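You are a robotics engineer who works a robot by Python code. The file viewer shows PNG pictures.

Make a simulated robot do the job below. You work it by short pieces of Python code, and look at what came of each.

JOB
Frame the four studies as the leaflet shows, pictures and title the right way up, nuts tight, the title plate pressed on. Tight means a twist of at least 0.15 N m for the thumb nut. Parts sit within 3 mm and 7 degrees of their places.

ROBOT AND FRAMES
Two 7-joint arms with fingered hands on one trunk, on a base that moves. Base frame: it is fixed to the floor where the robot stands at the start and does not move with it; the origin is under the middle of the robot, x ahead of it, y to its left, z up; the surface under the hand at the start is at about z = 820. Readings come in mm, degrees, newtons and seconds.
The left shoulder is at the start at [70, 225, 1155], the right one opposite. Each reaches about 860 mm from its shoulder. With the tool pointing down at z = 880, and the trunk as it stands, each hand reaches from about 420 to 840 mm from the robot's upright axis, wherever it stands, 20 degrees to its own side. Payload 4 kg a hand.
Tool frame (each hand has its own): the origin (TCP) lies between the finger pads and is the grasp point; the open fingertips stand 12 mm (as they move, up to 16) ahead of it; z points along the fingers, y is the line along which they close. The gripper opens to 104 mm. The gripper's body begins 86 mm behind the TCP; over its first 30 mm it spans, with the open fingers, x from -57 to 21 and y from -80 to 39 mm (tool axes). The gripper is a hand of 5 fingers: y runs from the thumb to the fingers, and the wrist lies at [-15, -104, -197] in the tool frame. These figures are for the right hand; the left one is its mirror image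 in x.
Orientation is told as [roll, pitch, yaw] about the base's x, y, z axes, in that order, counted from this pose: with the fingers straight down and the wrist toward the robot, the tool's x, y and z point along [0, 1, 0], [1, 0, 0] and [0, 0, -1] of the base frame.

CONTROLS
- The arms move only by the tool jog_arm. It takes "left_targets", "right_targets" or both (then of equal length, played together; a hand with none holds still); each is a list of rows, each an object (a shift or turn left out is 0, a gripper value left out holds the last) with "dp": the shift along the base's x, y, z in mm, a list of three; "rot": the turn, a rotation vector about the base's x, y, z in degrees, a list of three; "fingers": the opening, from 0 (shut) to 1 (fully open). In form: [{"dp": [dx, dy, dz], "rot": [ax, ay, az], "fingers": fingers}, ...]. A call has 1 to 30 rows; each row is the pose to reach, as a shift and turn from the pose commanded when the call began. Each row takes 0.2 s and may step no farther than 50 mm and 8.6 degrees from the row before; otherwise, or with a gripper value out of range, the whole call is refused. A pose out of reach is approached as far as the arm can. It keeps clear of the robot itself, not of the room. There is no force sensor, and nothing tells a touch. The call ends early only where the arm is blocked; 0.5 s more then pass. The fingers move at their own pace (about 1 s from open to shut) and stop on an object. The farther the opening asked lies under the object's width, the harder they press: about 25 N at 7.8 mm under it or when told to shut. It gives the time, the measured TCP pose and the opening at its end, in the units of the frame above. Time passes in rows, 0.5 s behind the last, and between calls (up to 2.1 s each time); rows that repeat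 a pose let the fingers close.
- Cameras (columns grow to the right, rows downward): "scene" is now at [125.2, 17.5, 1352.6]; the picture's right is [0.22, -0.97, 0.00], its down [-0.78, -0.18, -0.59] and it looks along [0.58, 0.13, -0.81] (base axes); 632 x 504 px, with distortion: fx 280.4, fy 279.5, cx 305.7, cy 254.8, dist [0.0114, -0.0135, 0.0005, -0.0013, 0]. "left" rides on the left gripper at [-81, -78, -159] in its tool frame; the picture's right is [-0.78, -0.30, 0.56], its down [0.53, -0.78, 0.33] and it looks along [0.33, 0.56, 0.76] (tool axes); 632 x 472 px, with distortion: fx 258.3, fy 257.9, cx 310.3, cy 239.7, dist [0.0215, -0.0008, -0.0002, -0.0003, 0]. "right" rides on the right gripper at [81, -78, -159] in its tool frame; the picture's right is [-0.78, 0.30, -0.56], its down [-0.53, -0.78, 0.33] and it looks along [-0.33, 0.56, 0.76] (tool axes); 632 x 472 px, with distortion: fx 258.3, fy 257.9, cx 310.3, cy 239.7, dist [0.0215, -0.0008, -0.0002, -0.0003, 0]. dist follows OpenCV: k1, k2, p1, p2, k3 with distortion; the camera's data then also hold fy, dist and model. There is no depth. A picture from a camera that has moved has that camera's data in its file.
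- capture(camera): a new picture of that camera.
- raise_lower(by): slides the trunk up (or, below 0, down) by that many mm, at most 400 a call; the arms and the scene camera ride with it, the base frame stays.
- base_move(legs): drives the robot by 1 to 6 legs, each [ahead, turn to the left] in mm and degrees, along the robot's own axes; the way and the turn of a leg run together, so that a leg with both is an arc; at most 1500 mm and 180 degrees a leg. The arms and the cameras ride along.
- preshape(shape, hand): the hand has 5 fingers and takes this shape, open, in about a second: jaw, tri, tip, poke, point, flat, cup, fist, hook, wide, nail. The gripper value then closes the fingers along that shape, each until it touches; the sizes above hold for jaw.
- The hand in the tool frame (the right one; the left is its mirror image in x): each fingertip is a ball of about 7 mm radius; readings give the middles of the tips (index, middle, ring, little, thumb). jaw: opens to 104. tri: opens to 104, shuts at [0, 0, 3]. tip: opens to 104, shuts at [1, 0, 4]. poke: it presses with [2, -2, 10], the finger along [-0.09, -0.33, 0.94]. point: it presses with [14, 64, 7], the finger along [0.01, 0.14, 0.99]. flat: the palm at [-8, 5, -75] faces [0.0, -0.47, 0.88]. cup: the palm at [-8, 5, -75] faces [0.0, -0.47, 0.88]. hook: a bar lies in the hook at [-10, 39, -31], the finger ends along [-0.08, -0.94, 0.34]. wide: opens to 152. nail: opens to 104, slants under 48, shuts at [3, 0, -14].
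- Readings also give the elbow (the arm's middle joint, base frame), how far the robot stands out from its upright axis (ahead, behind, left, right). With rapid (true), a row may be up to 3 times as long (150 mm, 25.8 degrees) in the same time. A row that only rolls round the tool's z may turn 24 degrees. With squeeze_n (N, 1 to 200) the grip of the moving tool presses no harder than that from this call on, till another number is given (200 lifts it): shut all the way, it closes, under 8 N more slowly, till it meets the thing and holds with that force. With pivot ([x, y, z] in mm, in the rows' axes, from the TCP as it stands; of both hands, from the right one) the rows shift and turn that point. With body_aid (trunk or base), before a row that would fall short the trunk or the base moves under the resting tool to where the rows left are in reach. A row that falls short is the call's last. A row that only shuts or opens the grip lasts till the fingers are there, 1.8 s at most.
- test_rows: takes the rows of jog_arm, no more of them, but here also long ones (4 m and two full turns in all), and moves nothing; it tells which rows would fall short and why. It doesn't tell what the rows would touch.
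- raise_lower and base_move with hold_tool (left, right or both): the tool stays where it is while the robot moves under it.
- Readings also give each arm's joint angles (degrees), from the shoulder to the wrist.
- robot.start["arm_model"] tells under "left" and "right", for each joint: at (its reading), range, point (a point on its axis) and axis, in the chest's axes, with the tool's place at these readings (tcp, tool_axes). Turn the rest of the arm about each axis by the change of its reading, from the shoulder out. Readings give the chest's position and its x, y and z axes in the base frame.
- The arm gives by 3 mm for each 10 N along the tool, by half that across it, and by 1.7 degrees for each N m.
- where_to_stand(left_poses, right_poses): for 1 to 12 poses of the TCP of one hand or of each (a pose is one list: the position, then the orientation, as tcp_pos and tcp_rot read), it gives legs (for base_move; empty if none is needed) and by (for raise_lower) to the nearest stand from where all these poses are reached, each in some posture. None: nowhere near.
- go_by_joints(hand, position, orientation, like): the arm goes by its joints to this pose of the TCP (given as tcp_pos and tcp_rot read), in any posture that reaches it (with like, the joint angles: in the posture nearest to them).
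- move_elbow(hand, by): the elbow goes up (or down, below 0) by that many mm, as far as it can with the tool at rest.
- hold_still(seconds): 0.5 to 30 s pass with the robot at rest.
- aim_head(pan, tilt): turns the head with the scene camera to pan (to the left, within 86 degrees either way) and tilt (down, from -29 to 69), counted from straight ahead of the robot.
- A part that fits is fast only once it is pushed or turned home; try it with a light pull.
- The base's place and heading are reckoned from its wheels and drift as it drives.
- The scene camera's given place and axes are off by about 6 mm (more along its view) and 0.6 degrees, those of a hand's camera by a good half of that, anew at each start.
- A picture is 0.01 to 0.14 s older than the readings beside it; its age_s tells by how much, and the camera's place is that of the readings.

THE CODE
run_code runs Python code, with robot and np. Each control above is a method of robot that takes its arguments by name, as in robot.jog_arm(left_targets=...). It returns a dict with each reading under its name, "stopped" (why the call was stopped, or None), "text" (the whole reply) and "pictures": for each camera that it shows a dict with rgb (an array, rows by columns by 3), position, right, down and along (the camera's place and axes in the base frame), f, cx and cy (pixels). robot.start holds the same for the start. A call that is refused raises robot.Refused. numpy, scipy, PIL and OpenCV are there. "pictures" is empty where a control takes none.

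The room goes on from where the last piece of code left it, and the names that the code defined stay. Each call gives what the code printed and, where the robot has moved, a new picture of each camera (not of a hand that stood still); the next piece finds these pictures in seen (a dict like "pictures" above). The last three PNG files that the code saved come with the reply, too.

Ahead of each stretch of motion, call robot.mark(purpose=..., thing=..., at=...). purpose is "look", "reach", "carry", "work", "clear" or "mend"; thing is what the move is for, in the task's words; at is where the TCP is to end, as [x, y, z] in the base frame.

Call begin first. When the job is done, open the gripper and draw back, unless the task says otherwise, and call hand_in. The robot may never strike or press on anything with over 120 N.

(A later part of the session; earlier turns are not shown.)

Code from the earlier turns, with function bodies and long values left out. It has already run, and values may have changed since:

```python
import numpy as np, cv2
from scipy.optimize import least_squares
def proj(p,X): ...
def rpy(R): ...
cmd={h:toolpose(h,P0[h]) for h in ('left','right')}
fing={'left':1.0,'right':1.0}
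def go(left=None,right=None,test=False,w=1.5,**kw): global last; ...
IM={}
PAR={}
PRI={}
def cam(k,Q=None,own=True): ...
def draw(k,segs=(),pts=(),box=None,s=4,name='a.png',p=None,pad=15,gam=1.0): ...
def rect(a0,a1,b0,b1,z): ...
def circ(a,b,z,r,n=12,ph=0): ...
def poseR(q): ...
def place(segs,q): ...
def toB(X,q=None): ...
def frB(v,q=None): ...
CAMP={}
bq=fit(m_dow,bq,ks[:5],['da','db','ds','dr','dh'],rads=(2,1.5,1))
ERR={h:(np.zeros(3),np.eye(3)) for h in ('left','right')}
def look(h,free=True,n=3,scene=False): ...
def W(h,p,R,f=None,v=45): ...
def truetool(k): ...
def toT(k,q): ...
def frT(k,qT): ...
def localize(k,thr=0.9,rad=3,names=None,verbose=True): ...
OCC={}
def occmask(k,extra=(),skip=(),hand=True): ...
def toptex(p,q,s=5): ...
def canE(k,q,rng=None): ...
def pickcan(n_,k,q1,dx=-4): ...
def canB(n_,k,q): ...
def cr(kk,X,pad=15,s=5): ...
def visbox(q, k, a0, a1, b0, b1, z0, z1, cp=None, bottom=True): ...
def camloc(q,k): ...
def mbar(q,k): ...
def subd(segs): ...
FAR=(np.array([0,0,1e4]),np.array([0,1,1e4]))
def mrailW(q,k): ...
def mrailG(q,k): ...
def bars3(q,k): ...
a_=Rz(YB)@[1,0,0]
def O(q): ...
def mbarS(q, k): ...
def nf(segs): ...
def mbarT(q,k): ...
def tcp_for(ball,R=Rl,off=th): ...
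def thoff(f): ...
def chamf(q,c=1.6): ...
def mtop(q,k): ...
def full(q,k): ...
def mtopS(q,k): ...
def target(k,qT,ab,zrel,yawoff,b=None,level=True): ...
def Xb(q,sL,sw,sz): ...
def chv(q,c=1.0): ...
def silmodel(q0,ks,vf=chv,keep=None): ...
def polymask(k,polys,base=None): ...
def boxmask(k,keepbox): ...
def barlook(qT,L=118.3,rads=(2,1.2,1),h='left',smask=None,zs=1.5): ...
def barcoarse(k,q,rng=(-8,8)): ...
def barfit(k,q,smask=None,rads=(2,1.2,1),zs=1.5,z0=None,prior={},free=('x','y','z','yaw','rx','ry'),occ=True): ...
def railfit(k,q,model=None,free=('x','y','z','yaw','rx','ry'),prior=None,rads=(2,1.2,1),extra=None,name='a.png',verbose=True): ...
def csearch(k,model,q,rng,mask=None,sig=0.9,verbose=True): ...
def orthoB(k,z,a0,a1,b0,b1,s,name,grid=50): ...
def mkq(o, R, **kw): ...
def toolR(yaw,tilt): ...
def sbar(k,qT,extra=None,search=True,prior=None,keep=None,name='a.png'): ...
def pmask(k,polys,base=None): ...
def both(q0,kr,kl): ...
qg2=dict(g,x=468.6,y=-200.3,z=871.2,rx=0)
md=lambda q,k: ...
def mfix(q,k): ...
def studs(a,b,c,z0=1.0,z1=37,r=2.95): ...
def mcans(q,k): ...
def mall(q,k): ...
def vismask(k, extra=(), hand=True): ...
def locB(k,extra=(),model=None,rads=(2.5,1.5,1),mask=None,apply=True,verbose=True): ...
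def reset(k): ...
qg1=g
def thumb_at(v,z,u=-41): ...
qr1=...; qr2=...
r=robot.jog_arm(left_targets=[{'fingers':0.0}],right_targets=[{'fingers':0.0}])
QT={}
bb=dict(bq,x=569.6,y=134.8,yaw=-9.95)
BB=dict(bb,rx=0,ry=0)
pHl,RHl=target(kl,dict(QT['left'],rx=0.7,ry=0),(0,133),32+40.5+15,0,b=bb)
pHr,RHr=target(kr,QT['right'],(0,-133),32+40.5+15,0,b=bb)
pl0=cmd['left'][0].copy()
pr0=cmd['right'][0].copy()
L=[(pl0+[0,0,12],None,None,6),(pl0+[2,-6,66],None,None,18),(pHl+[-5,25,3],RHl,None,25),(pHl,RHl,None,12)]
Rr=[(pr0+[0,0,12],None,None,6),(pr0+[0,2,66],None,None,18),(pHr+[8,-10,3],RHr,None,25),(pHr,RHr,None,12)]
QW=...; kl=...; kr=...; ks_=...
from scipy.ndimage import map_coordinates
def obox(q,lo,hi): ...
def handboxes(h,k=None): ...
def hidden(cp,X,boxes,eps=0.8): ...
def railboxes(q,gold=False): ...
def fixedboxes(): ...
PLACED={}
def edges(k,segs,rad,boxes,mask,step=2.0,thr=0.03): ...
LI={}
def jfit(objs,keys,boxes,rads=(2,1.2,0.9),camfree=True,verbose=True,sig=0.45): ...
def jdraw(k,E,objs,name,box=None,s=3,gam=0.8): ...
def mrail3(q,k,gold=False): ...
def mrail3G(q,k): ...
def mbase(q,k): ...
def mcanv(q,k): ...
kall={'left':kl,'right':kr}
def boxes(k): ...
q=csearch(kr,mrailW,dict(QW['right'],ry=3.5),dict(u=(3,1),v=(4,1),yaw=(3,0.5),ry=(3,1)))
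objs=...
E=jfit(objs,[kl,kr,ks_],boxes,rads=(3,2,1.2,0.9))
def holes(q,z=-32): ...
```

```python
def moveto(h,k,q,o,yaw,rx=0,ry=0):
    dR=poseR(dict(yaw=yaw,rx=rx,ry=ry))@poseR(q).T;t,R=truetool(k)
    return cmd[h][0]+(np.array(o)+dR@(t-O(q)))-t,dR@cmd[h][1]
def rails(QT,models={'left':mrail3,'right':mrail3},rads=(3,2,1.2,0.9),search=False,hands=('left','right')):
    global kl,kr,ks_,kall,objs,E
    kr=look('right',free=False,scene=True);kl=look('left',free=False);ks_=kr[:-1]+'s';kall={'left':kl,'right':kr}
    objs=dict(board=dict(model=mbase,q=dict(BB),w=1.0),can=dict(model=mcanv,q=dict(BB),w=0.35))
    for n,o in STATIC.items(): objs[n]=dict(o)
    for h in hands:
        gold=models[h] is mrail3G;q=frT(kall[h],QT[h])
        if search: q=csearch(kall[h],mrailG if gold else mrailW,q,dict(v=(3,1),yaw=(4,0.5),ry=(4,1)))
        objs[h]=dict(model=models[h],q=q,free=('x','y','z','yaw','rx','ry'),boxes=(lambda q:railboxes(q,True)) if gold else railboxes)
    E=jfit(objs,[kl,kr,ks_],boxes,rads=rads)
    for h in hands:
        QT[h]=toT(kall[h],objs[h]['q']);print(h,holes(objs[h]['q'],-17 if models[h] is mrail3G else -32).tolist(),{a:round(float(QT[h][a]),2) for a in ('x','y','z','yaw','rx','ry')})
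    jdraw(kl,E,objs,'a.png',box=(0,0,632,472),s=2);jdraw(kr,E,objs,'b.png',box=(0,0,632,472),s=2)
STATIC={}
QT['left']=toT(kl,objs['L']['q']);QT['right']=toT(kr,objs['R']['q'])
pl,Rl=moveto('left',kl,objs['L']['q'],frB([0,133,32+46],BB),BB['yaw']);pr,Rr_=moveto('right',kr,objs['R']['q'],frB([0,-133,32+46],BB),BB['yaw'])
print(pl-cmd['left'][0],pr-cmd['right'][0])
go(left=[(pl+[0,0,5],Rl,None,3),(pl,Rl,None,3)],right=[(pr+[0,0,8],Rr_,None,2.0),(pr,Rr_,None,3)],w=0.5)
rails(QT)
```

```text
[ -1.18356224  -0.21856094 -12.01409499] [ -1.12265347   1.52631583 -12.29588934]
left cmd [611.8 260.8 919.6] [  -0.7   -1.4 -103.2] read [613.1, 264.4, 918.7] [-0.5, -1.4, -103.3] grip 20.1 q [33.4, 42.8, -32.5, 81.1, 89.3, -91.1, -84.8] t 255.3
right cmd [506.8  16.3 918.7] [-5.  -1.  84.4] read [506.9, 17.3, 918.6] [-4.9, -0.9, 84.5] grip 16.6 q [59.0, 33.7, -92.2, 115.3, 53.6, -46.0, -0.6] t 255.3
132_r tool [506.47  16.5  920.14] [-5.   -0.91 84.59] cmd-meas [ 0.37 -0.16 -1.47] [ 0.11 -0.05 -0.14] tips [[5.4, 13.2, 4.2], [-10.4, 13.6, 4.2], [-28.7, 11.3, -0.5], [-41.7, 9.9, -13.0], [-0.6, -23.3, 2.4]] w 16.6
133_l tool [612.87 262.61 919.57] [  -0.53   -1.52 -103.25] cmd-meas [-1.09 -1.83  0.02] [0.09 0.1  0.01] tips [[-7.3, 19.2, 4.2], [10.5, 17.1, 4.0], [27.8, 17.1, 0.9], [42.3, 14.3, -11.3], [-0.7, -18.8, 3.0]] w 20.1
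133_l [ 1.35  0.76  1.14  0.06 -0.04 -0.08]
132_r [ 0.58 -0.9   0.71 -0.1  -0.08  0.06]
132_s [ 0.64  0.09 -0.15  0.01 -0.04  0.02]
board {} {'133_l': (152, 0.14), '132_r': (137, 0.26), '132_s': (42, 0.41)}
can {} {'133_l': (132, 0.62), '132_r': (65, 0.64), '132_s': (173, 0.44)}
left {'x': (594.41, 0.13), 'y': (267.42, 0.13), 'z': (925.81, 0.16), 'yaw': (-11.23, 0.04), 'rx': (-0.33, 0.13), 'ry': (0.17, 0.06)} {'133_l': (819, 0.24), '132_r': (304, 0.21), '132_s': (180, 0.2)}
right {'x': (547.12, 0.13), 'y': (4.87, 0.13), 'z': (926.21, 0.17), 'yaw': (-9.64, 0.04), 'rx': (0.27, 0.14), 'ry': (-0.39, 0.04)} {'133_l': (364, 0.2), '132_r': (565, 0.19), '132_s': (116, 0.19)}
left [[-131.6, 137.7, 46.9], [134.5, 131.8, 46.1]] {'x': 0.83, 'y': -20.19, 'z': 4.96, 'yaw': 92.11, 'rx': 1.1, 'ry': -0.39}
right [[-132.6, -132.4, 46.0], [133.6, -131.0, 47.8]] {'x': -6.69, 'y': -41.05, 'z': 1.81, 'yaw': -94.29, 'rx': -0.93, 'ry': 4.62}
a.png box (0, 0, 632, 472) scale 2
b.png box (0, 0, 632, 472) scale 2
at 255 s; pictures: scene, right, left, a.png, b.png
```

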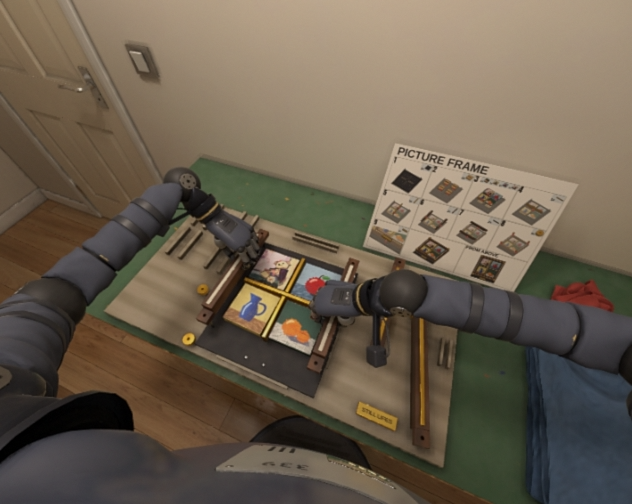

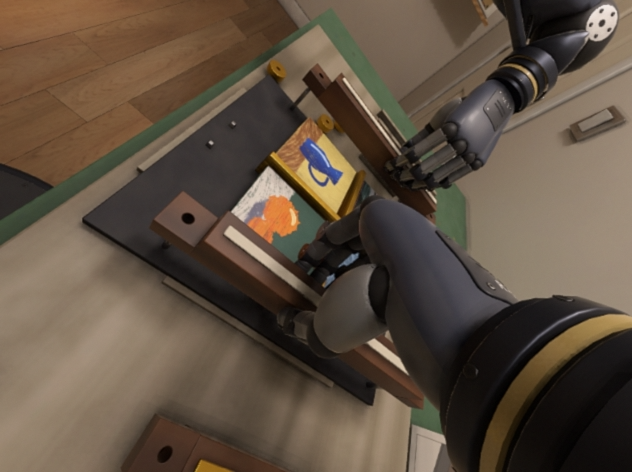

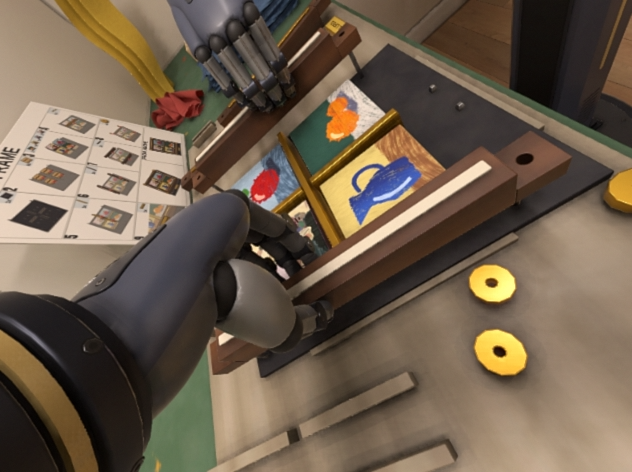

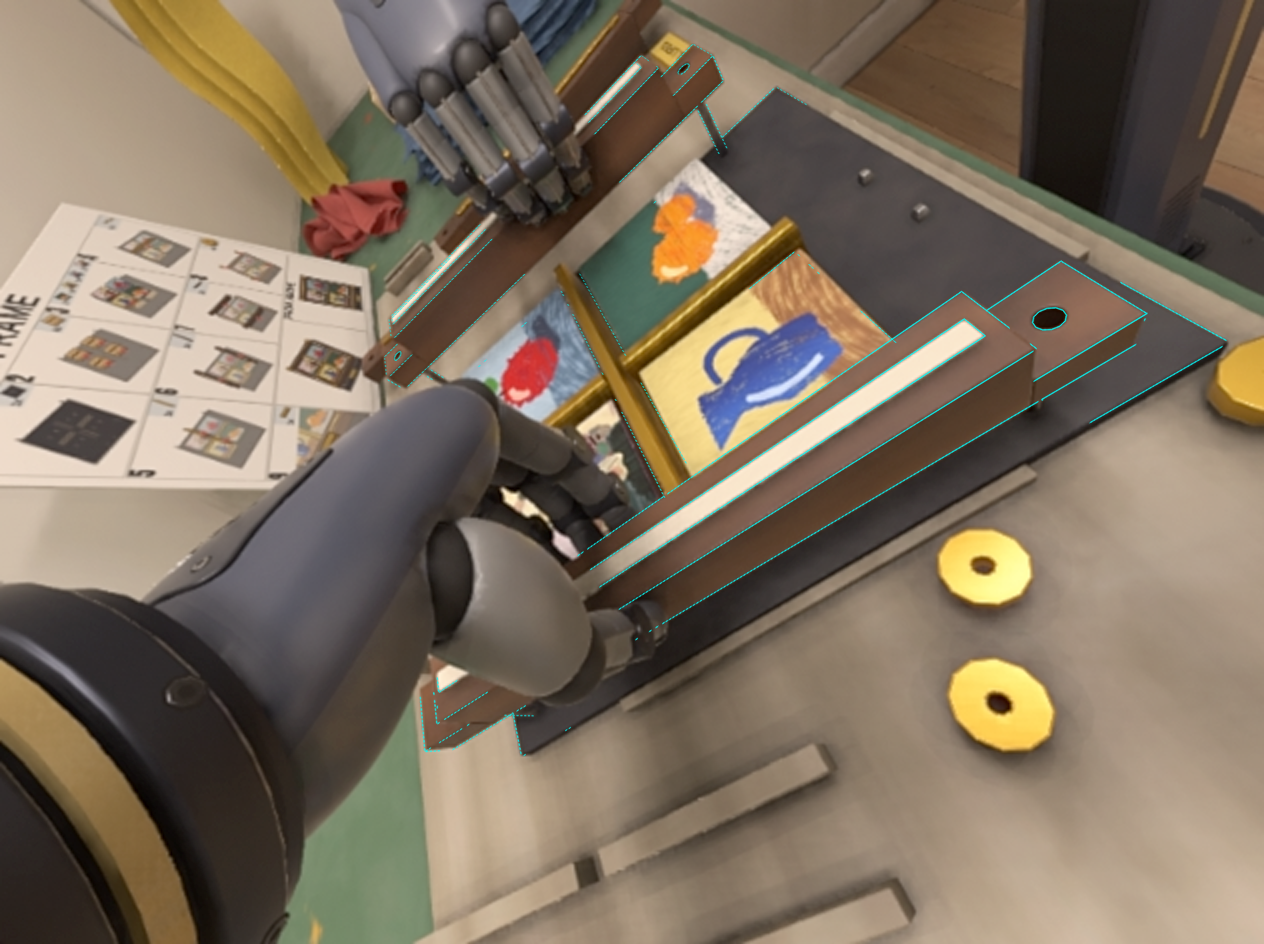

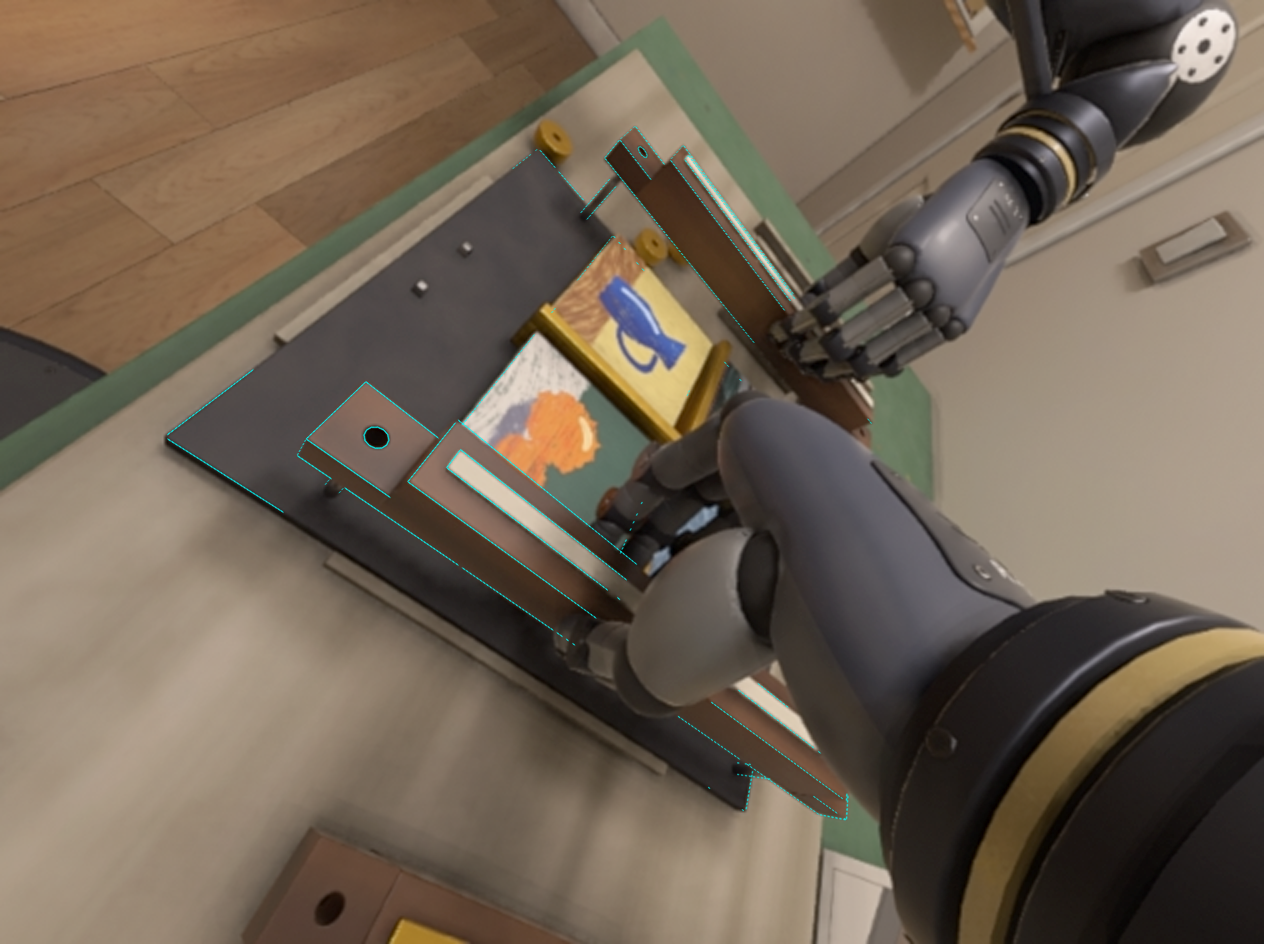

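```python
import inspect
T={}
for h,b in (('left',133),('right',-133)):
    T[h]=moveto(h,kall[h],objs[h]['q'],frB([0,b,32+43.5],BB),BB['yaw'])
    print(h,T[h][0].round(1),rpy(T[h][1]).round(1),(T[h][0]-cmd[h][0]).round(1))
```

```text
left [610.1 259.6 916.7] [  -0.5   -1.1 -102. ] [-1.7 -1.1 -2.9]
right [506.4  15.5 915.5] [-4.6 -0.8 84.1] [-0.5 -0.9 -3.1]
at 255 s; pictures: none, as the robot has not moved
```

```python
robot.mark(purpose='carry',thing='white-striped rails onto the studs',at=[float(v) for v in T['left'][0]])
go(left=[(T['left'][0],T['left'][1],0,2)],right=[(T['right'][0],T['right'][1],0,2)])
rails(QT)
```

```text
left cmd [610.1 259.6 916.7] [  -0.5   -1.1 -102. ] read [610.6, 261.0, 917.0] [-0.6, -1.1, -102.1] grip 20.1 q [32.7, 43.1, -32.4, 82.0, 88.8, -90.1, -83.5] t 256.5
right cmd [506.4  15.5 915.5] [-4.6 -0.8 84.1] read [505.9, 15.4, 915.0] [-4.7, -0.9, 84.1] grip 16.6 q [58.6, 33.8, -92.2, 115.0, 53.2, -45.8, -0.2] t 256.5
134_r tool [504.55  15.66 916.1 ] [-4.58 -0.87 84.11] cmd-meas [ 1.81 -0.2  -0.57] [-0.09 -0.04  0.02] tips [[5.4, 13.2, 4.2], [-10.4, 13.6, 4.2], [-28.7, 11.3, -0.5], [-41.7, 9.9, -13.0], [-0.6, -23.3, 2.4]] w 16.6
135_l tool [611.9  262.73 915.53] [  -0.61   -1.14 -102.13] cmd-meas [-1.85 -3.11  1.12] [ 0.   -0.12  0.17] tips [[-6.0, 18.6, 3.9], [10.5, 17.1, 4.0], [26.1, 17.1, 0.6], [41.8, 13.8, -13.1], [-0.2, -20.0, 3.1]] w 20.1
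135_l [ 0.13 -0.74  2.27  0.13  0.06  0.11]
134_r [ 1.81 -0.63  1.56 -0.13 -0.14 -0.07]
134_s [ 0.39 -0.03  0.2   0.03 -0.04 -0.  ]
board {} {'135_l': (156, 0.17), '134_r': (121, 0.14), '134_s': (36, 0.34)}
can {} {'135_l': (143, 0.46), '134_r': (54, 0.76), '134_s': (172, 0.42)}
left {'x': (592.04, 0.12), 'y': (266.07, 0.12), 'z': (922.53, 0.16), 'yaw': (-9.91, 0.04), 'rx': (-0.05, 0.13), 'ry': (-0.02, 0.06)} {'135_l': (812, 0.24), '134_r': (292, 0.19), '134_s': (177, 0.2)}
right {'x': (546.66, 0.13), 'y': (3.6, 0.12), 'z': (922.8, 0.17), 'yaw': (-10.24, 0.04), 'rx': (0.14, 0.14), 'ry': (-0.02, 0.04)} {'135_l': (372, 0.21), '134_r': (563, 0.19), '134_s': (118, 0.24)}
left [[-133.7, 133.0, 43.2], [132.5, 133.2, 43.3]] {'x': 0.74, 'y': -20.37, 'z': 4.76, 'yaw': 92.11, 'rx': 0.94, 'ry': -0.76}
right [[-133.0, -132.4, 43.4], [133.2, -133.8, 43.6]] {'x': -6.69, 'y': -41.04, 'z': 1.77, 'yaw': -94.3, 'rx': -0.96, 'ry': 4.64}
a.png box (0, 0, 632, 472) scale 2
b.png box (0, 0, 632, 472) scale 2
at 256 s; pictures: scene, right, a.png, b.png
```

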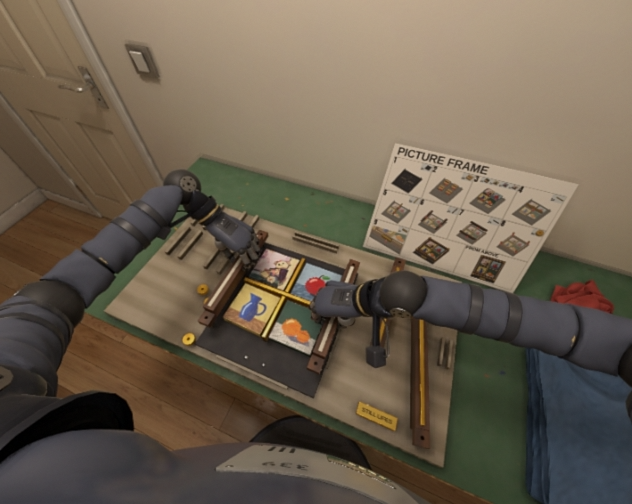

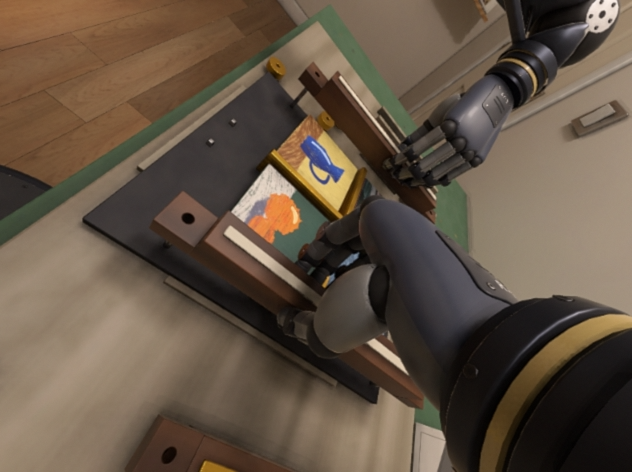

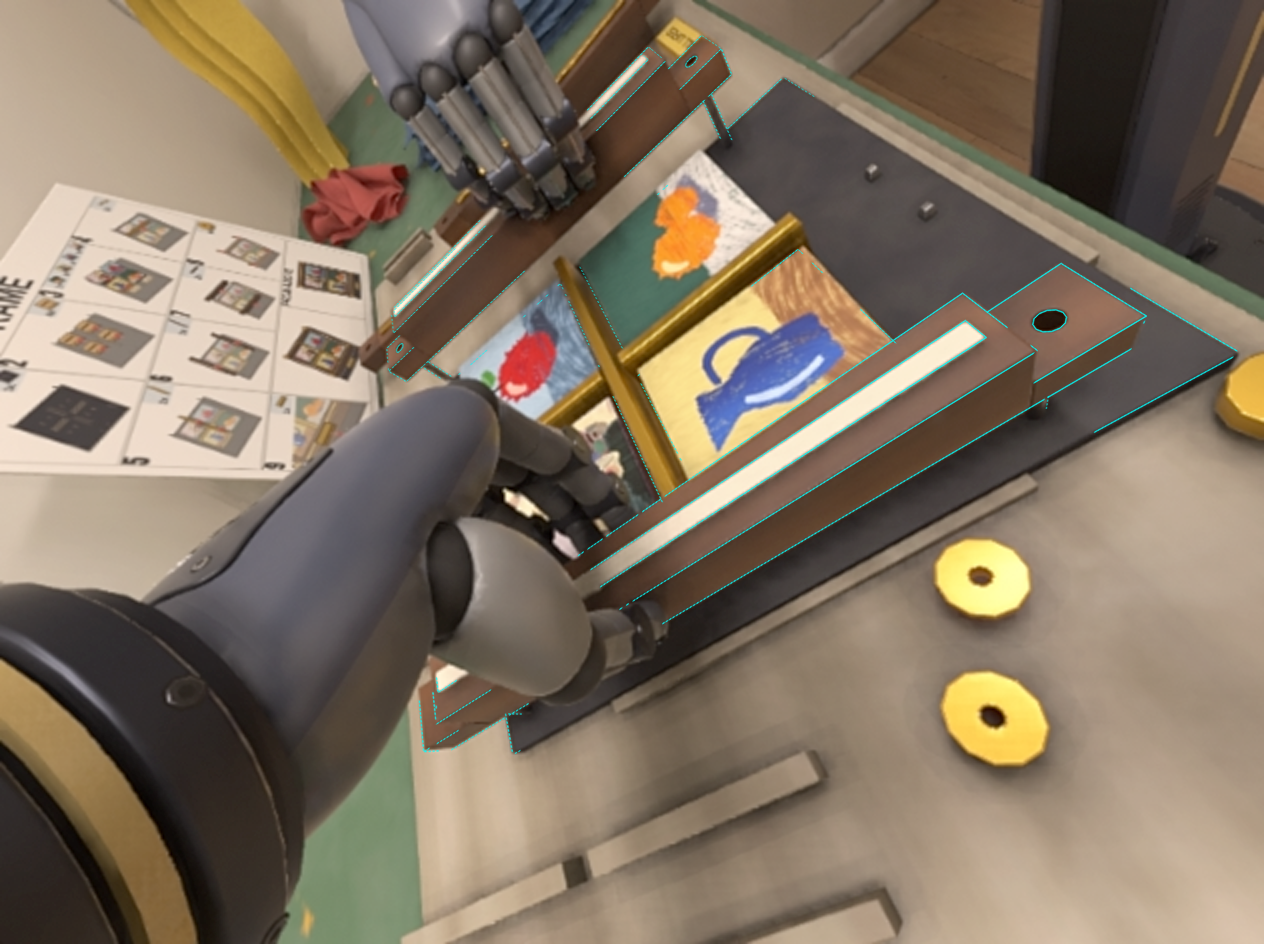

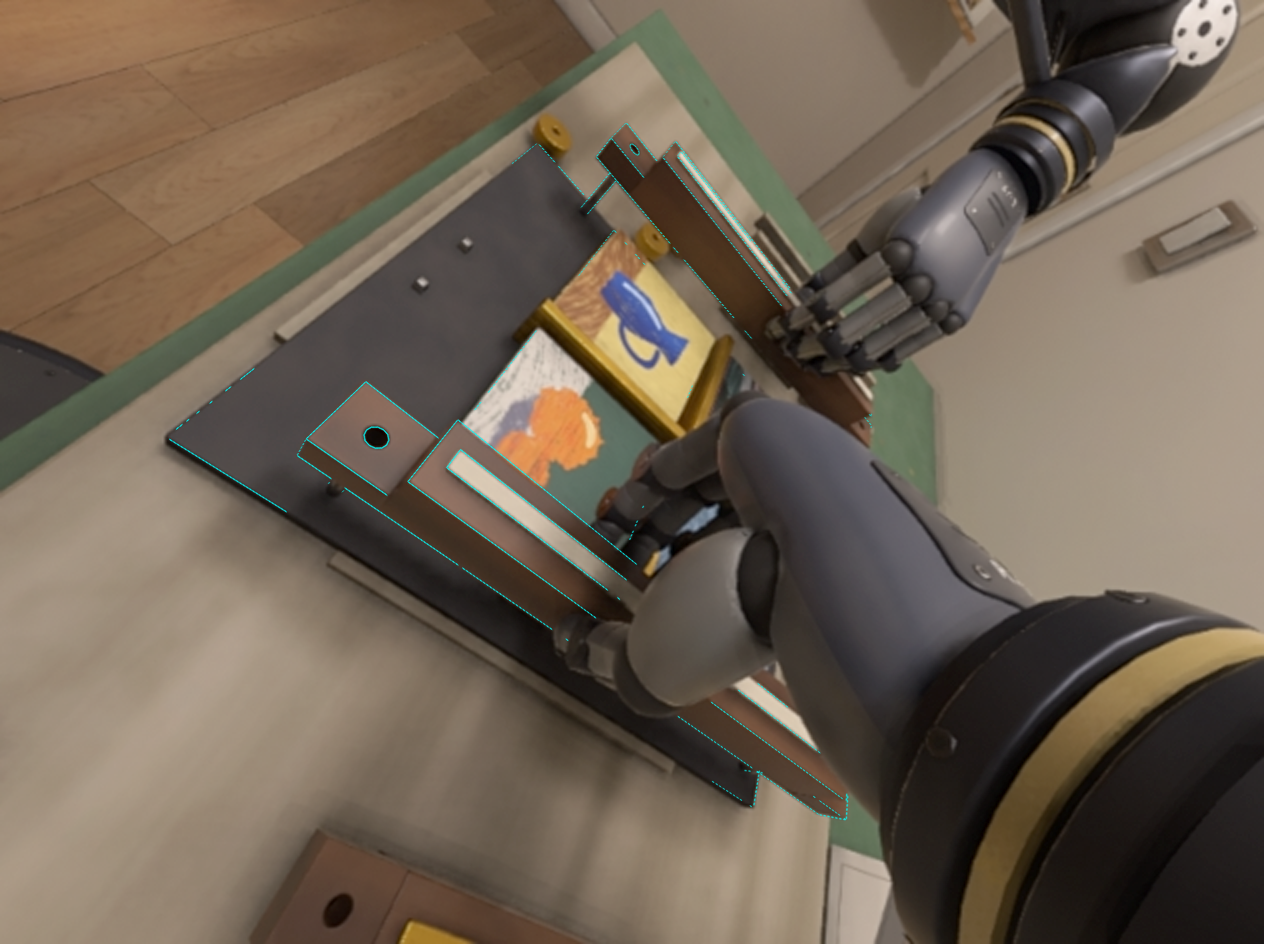

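```python
for h,b in (('left',133),('right',-133)):
    T[h]=moveto(h,kall[h],objs[h]['q'],frB([0,b,32+34],BB),BB['yaw'])
    print(h,T[h][0].round(1),rpy(T[h][1]).round(1),(T[h][0]-cmd[h][0]).round(1))
go(left=[(T['left'][0]+[0,0,8],T['left'][1],0,2),(T['left'][0],T['left'][1],0,3)],right=[(T['right'][0]+[0,0,8],T['right'][1],0,2),(T['right'][0],T['right'][1],0,3)])
rails(QT)
```

```text
left [610.6 259.3 907.4] [  -0.5   -1.1 -102. ] [ 0.5 -0.3 -9.2]
right [506.3  15.4 906. ] [-4.6 -0.6 84.4] [-0.1 -0.  -9.5]
left cmd [610.6 259.3 907.4] [  -0.5   -1.1 -102. ] read [611.8, 260.9, 907.7] [-0.5, -1.1, -102.1] grip 19.9 q [32.4, 42.4, -32.7, 80.8, 88.3, -89.4, -84.5] t 257.7
right cmd [506.3  15.4 906. ] [-4.6 -0.6 84.4] read [505.7, 17.6, 906.5] [-4.6, -0.8, 84.4] grip 16.1 q [57.9, 33.5, -92.8, 113.6, 53.4, -44.6, -1.6] t 257.7
136_r tool [504.62  15.77 906.18] [-4.52 -0.92 84.42] cmd-meas [ 1.64 -0.33 -0.14] [-0.28 -0.05  0.  ] tips [[4.8, 13.7, 4.3], [-11.9, 12.9, 4.0], [-28.7, 11.3, -0.5], [-41.7, 9.9, -13.0], [-1.7, -22.9, 1.8]] w 16.1
137_l tool [612.54 260.75 906.85] [  -0.61   -1.09 -102.06] cmd-meas [-1.95 -1.4   0.56] [ 0.   -0.1   0.06] tips [[-6.0, 18.6, 3.9], [10.5, 17.1, 4.0], [26.2, 17.3, 0.6], [41.8, 13.8, -13.1], [-0.2, -20.0, 3.1]] w 19.9
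137_l [ 0.52  1.    2.32 -0.02  0.02 -0.05]
136_r [ 2.31 -1.17  1.15 -0.09 -0.16  0.1 ]
136_s [ 0.43 -0.01  0.46  0.02 -0.05  0.03]
board {} {'137_l': (163, 0.11), '136_r': (119, 0.17), '136_s': (39, 0.44)}
can {} {'137_l': (132, 0.28), '136_r': (72, 0.62), '136_s': (162, 0.43)}
left {'x': (592.84, 0.12), 'y': (265.29, 0.12), 'z': (914.32, 0.15), 'yaw': (-9.9, 0.04), 'rx': (0.18, 0.13), 'ry': (-0.09, 0.06)} {'137_l': (820, 0.25), '136_r': (289, 0.19), '136_s': (176, 0.21)}
right {'x': (547.89, 0.12), 'y': (3.95, 0.14), 'z': (913.28, 0.15), 'yaw': (-9.63, 0.04), 'rx': (-0.55, 0.14), 'ry': (-0.51, 0.04)} {'137_l': (401, 0.25), '136_r': (563, 0.24), '136_s': (108, 0.22)}
left [[-132.7, 132.5, 34.8], [133.5, 132.7, 35.2]] {'x': 0.74, 'y': -20.44, 'z': 4.91, 'yaw': 92.21, 'rx': 1.27, 'ry': -0.76}
right [[-131.6, -133.7, 32.8], [134.6, -132.2, 35.2]] {'x': -6.56, 'y': -41.82, 'z': 2.48, 'yaw': -94.16, 'rx': -1.74, 'ry': 4.1}
a.png box (0, 0, 632, 472) scale 2
b.png box (0, 0, 632, 472) scale 2
at 258 s; pictures: scene, right, left, a.png, b.png
```

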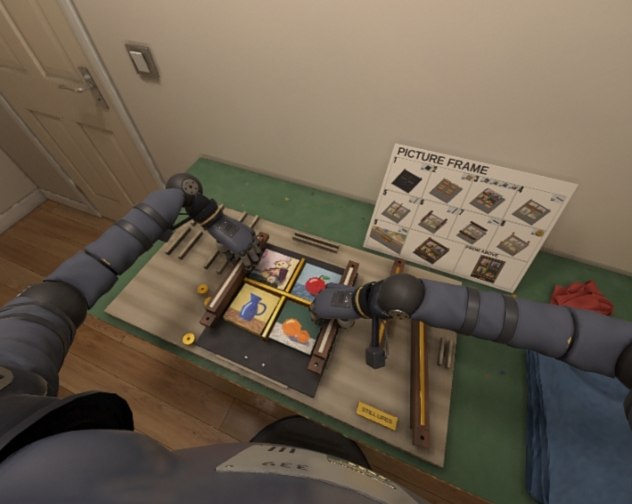

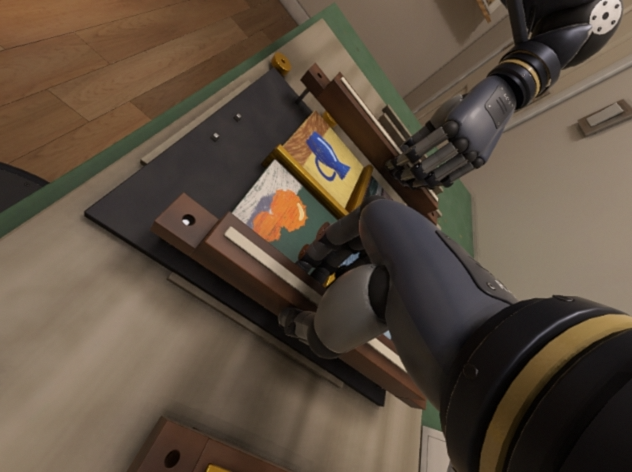

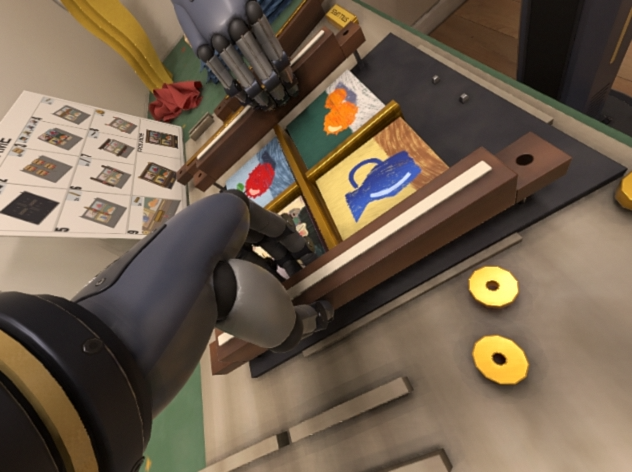

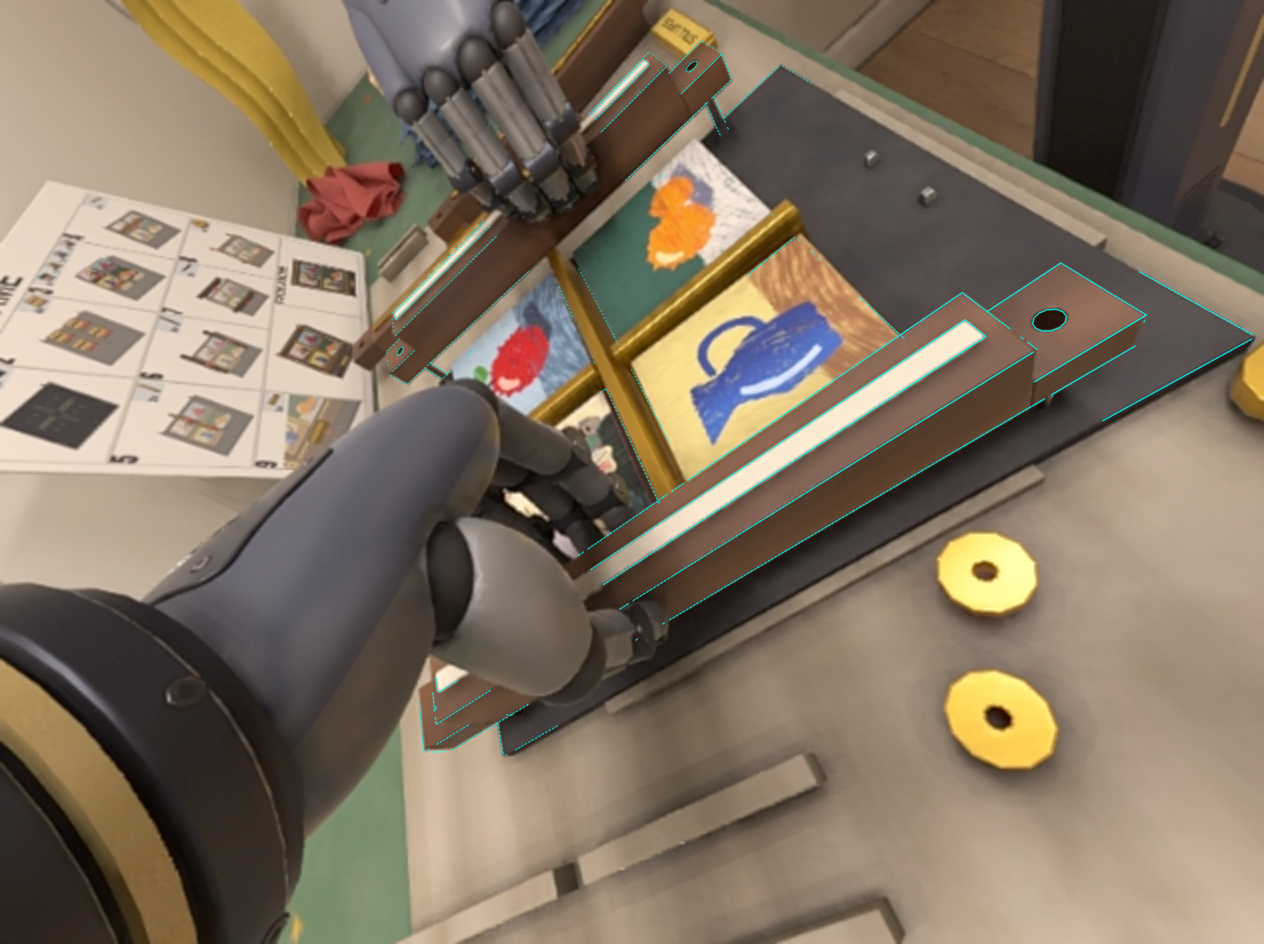

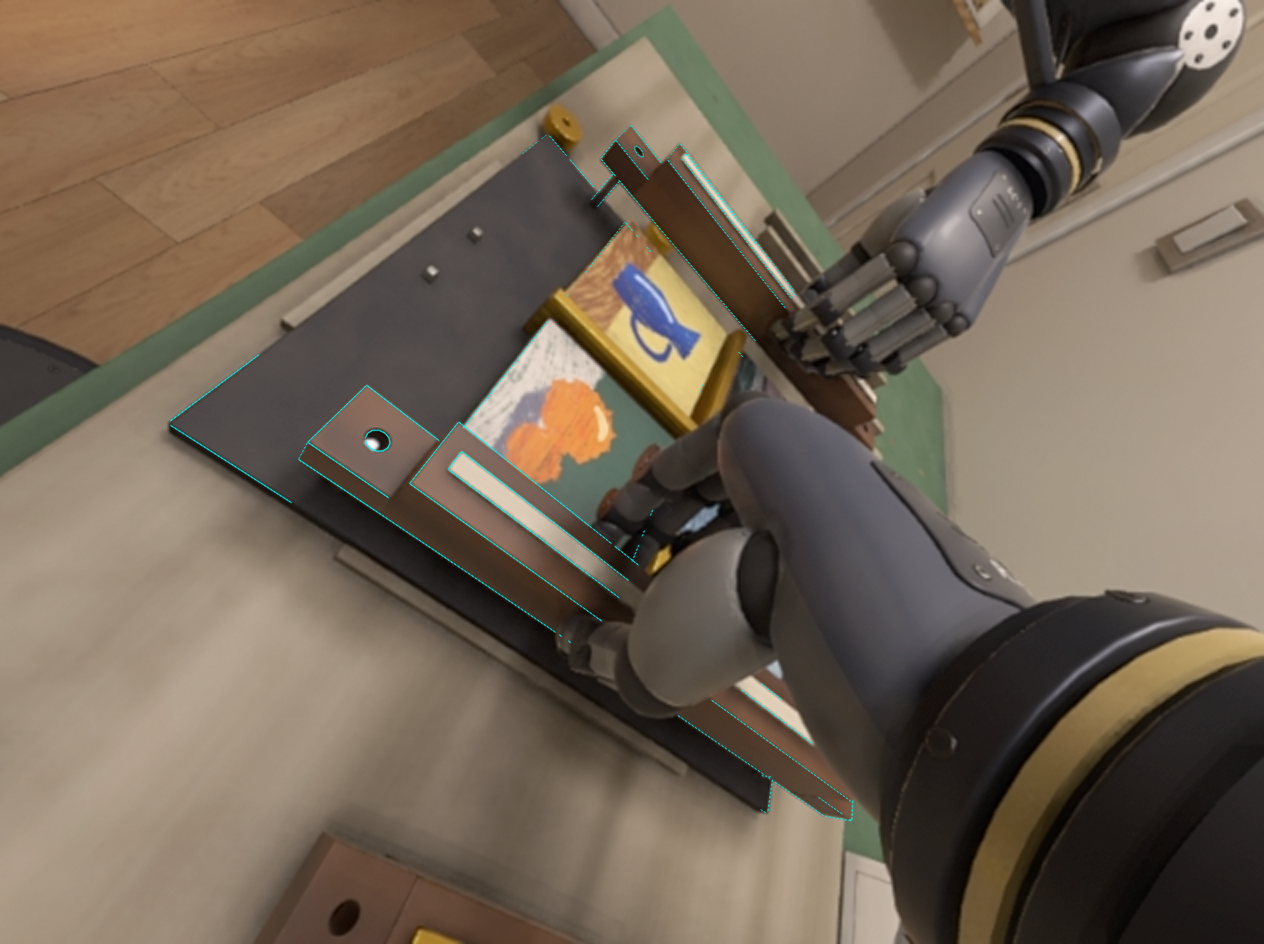

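```python
pl=cmd['left'][0]+[0,0,-21];pr=cmd['right'][0]+[0,0,-20.5]+np.r_[-0.6*a_[:2],0]
robot.mark(purpose='carry',thing='white-striped rails down the studs',at=[float(v) for v in pl])
go(left=[(pl,cmd['left'][1],0,4)],right=[(pr,cmd['right'][1],0,4)])
rails(QT)
```

```text
left cmd [610.6 259.3 886.4] [  -0.5   -1.1 -102. ] read [611.3, 260.8, 884.2] [-0.4, -1.1, -102.3] grip 19.9 q [31.4, 41.2, -33.4, 78.2, 87.2, -87.7, -87.2] t 259.7
right cmd [505.7  15.5 885.5] [-4.6 -0.6 84.4] read [506.1, 16.9, 885.6] [-4.6, -0.8, 84.4] grip 16.1 q [55.9, 33.0, -93.6, 111.2, 51.9, -42.6, -2.6] t 259.7
138_r tool [505.45  15.81 887.08] [-4.53 -0.84 84.57] cmd-meas [ 0.21 -0.26 -1.55] [-0.2  -0.04 -0.14] tips [[4.8, 13.7, 4.3], [-11.9, 12.9, 4.0], [-28.7, 11.3, -0.5], [-41.7, 9.9, -13.0], [-1.7, -22.9, 1.8]] w 16.1
139_l tool [611.66 261.36 885.03] [  -0.61   -1.07 -102.18] cmd-meas [-1.06 -2.02  1.38] [-0.01 -0.1   0.17] tips [[-7.4, 18.1, 4.6], [10.5, 17.1, 4.0], [28.8, 17.1, 0.8], [42.8, 14.2, -13.6], [-1.4, -18.8, 3.0]] w 19.9
139_l [ 1.28  0.65  0.9  -0.14 -0.09 -0.02]
138_r [ 1.69 -1.19  0.25  0.26 -0.14 -0.11]
138_s [ 1.14  0.8  -1.05 -0.   -0.05  0.01]
board {} {'139_l': (131, 0.11), '138_r': (56, 0.42), '138_s': (42, 0.39)}
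can {} {'139_l': (123, 0.34), '138_r': (89, 0.28), '138_s': (157, 0.42)}
left {'x': (593.06, 0.13), 'y': (264.76, 0.11), 'z': (892.13, 0.18), 'yaw': (-9.88, 0.04), 'rx': (2.02, 0.14), 'ry': (1.22, 0.07)} {'139_l': (826, 0.2), '138_r': (127, 0.3), '138_s': (170, 0.19)}
right {'x': (548.6, 0.12), 'y': (4.59, 0.17), 'z': (892.82, 0.16), 'yaw': (-9.89, 0.04), 'rx': (-0.61, 0.14), 'ry': (0.02, 0.05)} {'139_l': (298, 0.13), '138_r': (560, 0.19), '138_s': (118, 0.22)}
left [[-133.1, 133.0, 15.7], [133.0, 133.3, 10.0]] {'x': 1.28, 'y': -20.36, 'z': 5.66, 'yaw': 92.34, 'rx': 3.19, 'ry': 0.68}
right [[-131.3, -132.4, 13.6], [134.9, -132.1, 13.5]] {'x': -6.46, 'y': -42.05, 'z': 1.65, 'yaw': -94.37, 'rx': -2.07, 'ry': 4.56}
a.png box (0, 0, 632, 472) scale 2
b.png box (0, 0, 632, 472) scale 2
at 260 s; pictures: scene, right, left, a.png, b.png
```

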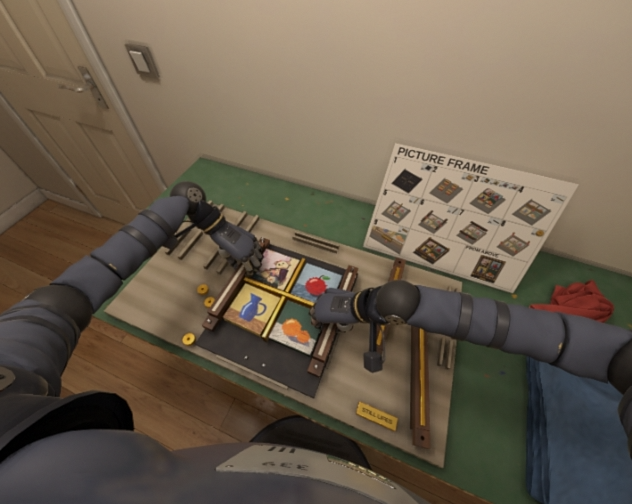

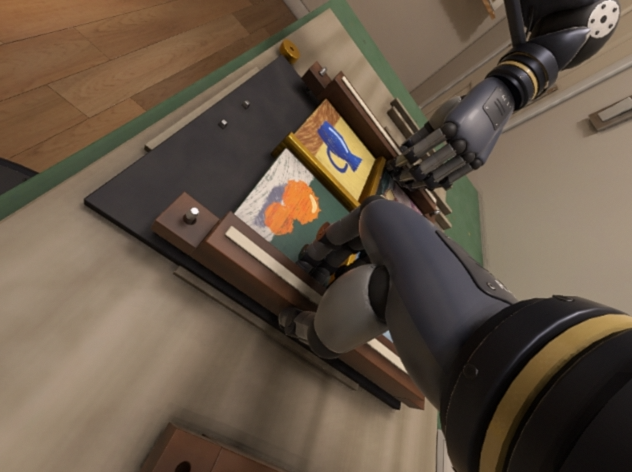

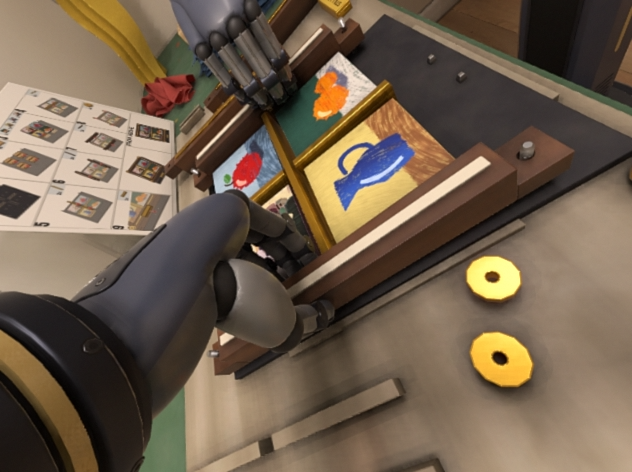

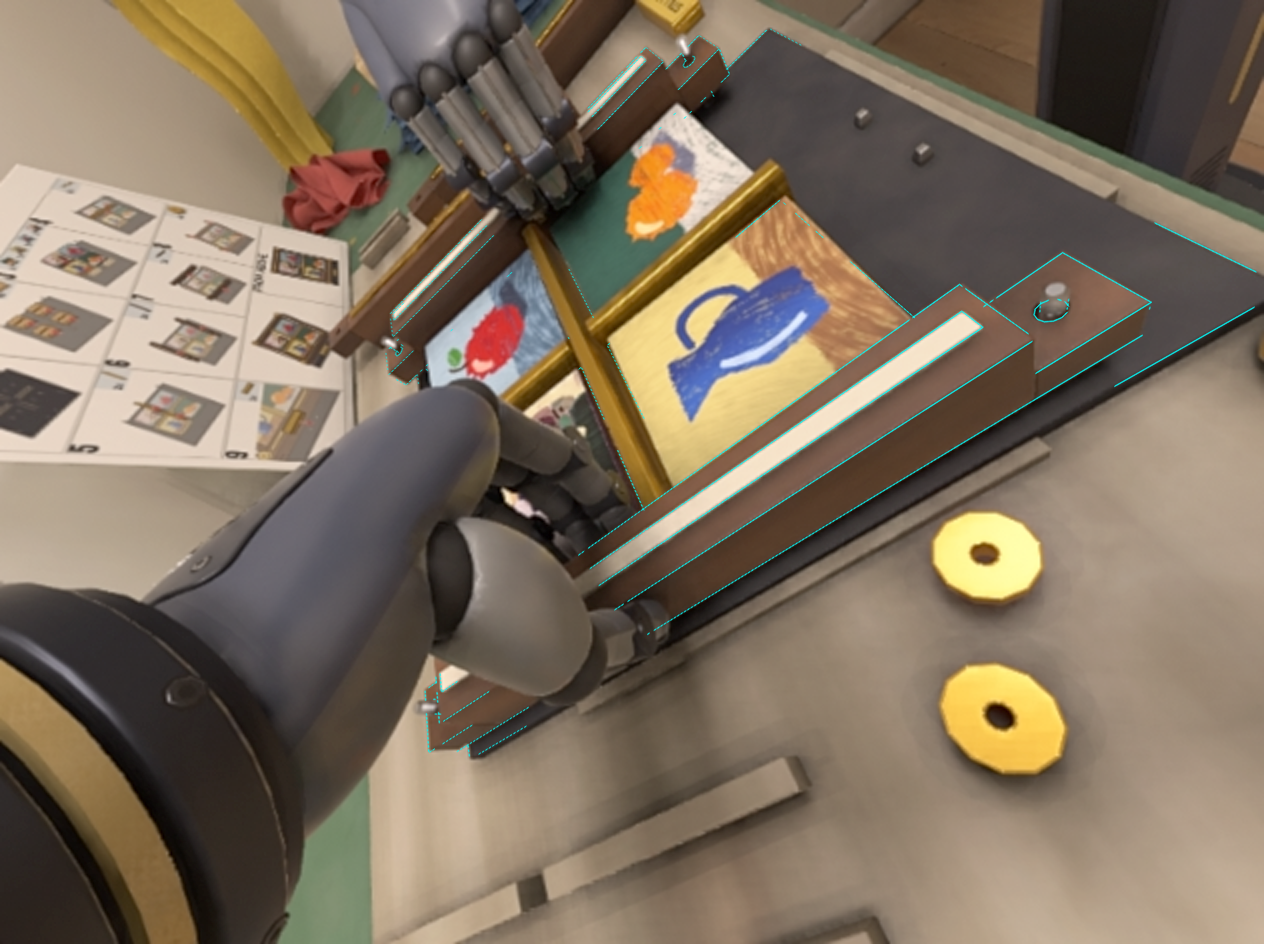

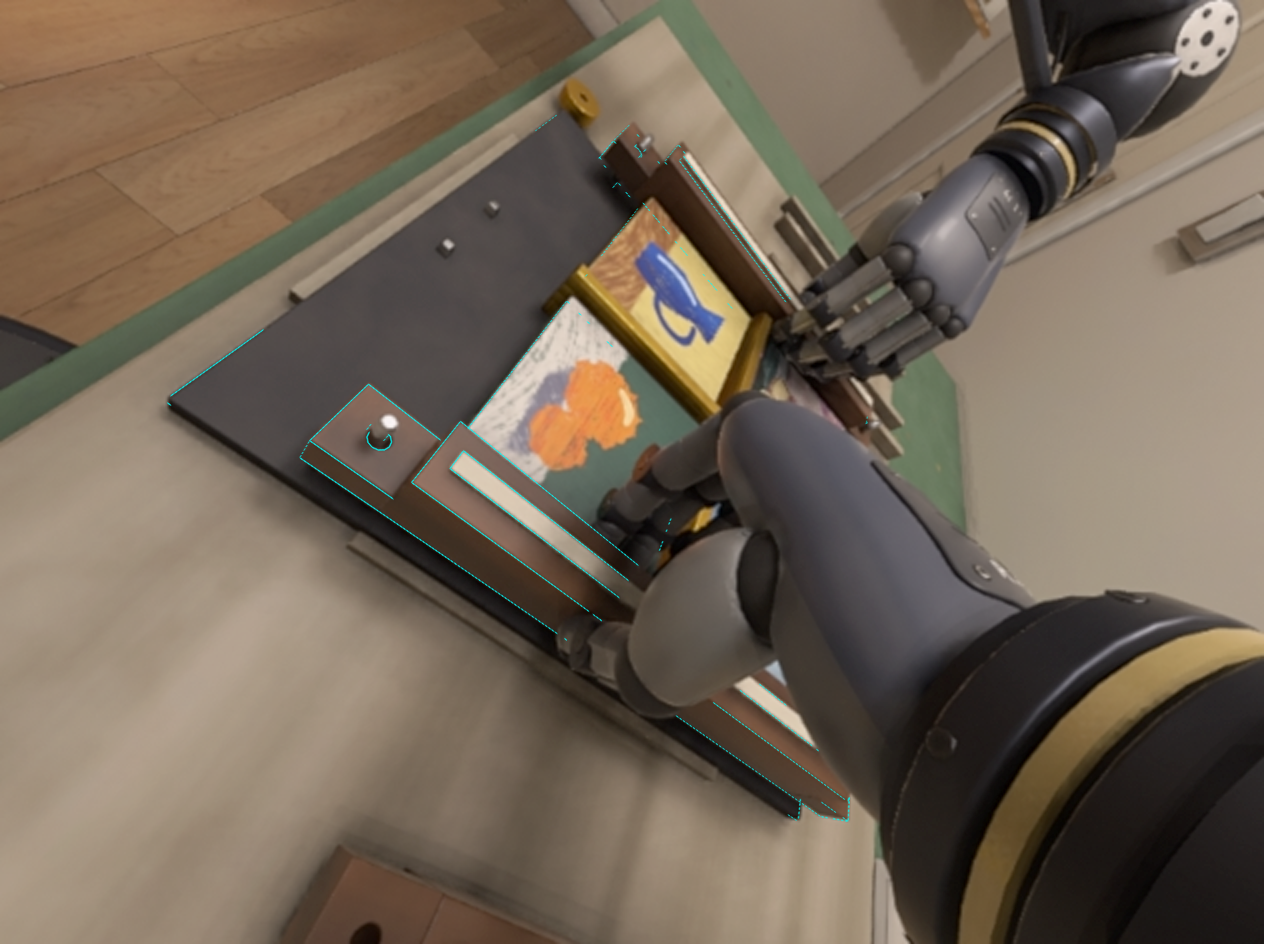

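```python
print(qg1,qg2)
ug=poseR(qg1)[:,0]
pg=O(qg1)-18*ug;pg[2]=865
print(pg)
Lp=[(cmd['left'][0]+[0,0,45],cmd['left'][1],0.36,25),W('left',[600,345,960],-95,0.42,35)]
Rp=[(cmd['right'][0]+[0,0,45],cmd['right'][1],0.36,25),W('right',[pg[0],pg[1],925],79.85,0.45,35)]
go(left=Lp,right=Rp,test=True)
```

```text
{'x': 604.7149988205807, 'y': -118.90214679036646, 'z': 870.6798396090611, 'yaw': -10.153806603047254, 'rx': 0, 'ry': 0, 'L': 118.23859834537105, 'w': 13.609121765632322, 'LL': 147.01977302536164, 'hl': 16.96573153868882, 'H': 32, 'sw': 3.6992144146140022, 'sL': 112.232280276825, 'sh': 2.394072071140229, 'hs': 133.22864616834818, 'hr': 3.7648075656588933} {'x': 468.6, 'y': -200.3, 'z': 871.2, 'yaw': -0.3402174554048475, 'rx': 0, 'ry': 0, 'L': 118.23859834537105, 'w': 13.609121765632322, 'LL': 147.01977302536164, 'hl': 16.96573153868882, 'H': 32, 'sw': 3.6992144146140022, 'sL': 112.232280276825, 'sh': 2.394072071140229, 'hs': 133.22864616834818, 'hr': 3.7648075656588933}
[ 586.99691377 -115.72890523  865.        ]
8 rows: every row is in reach
at 260 s; pictures: scene
```

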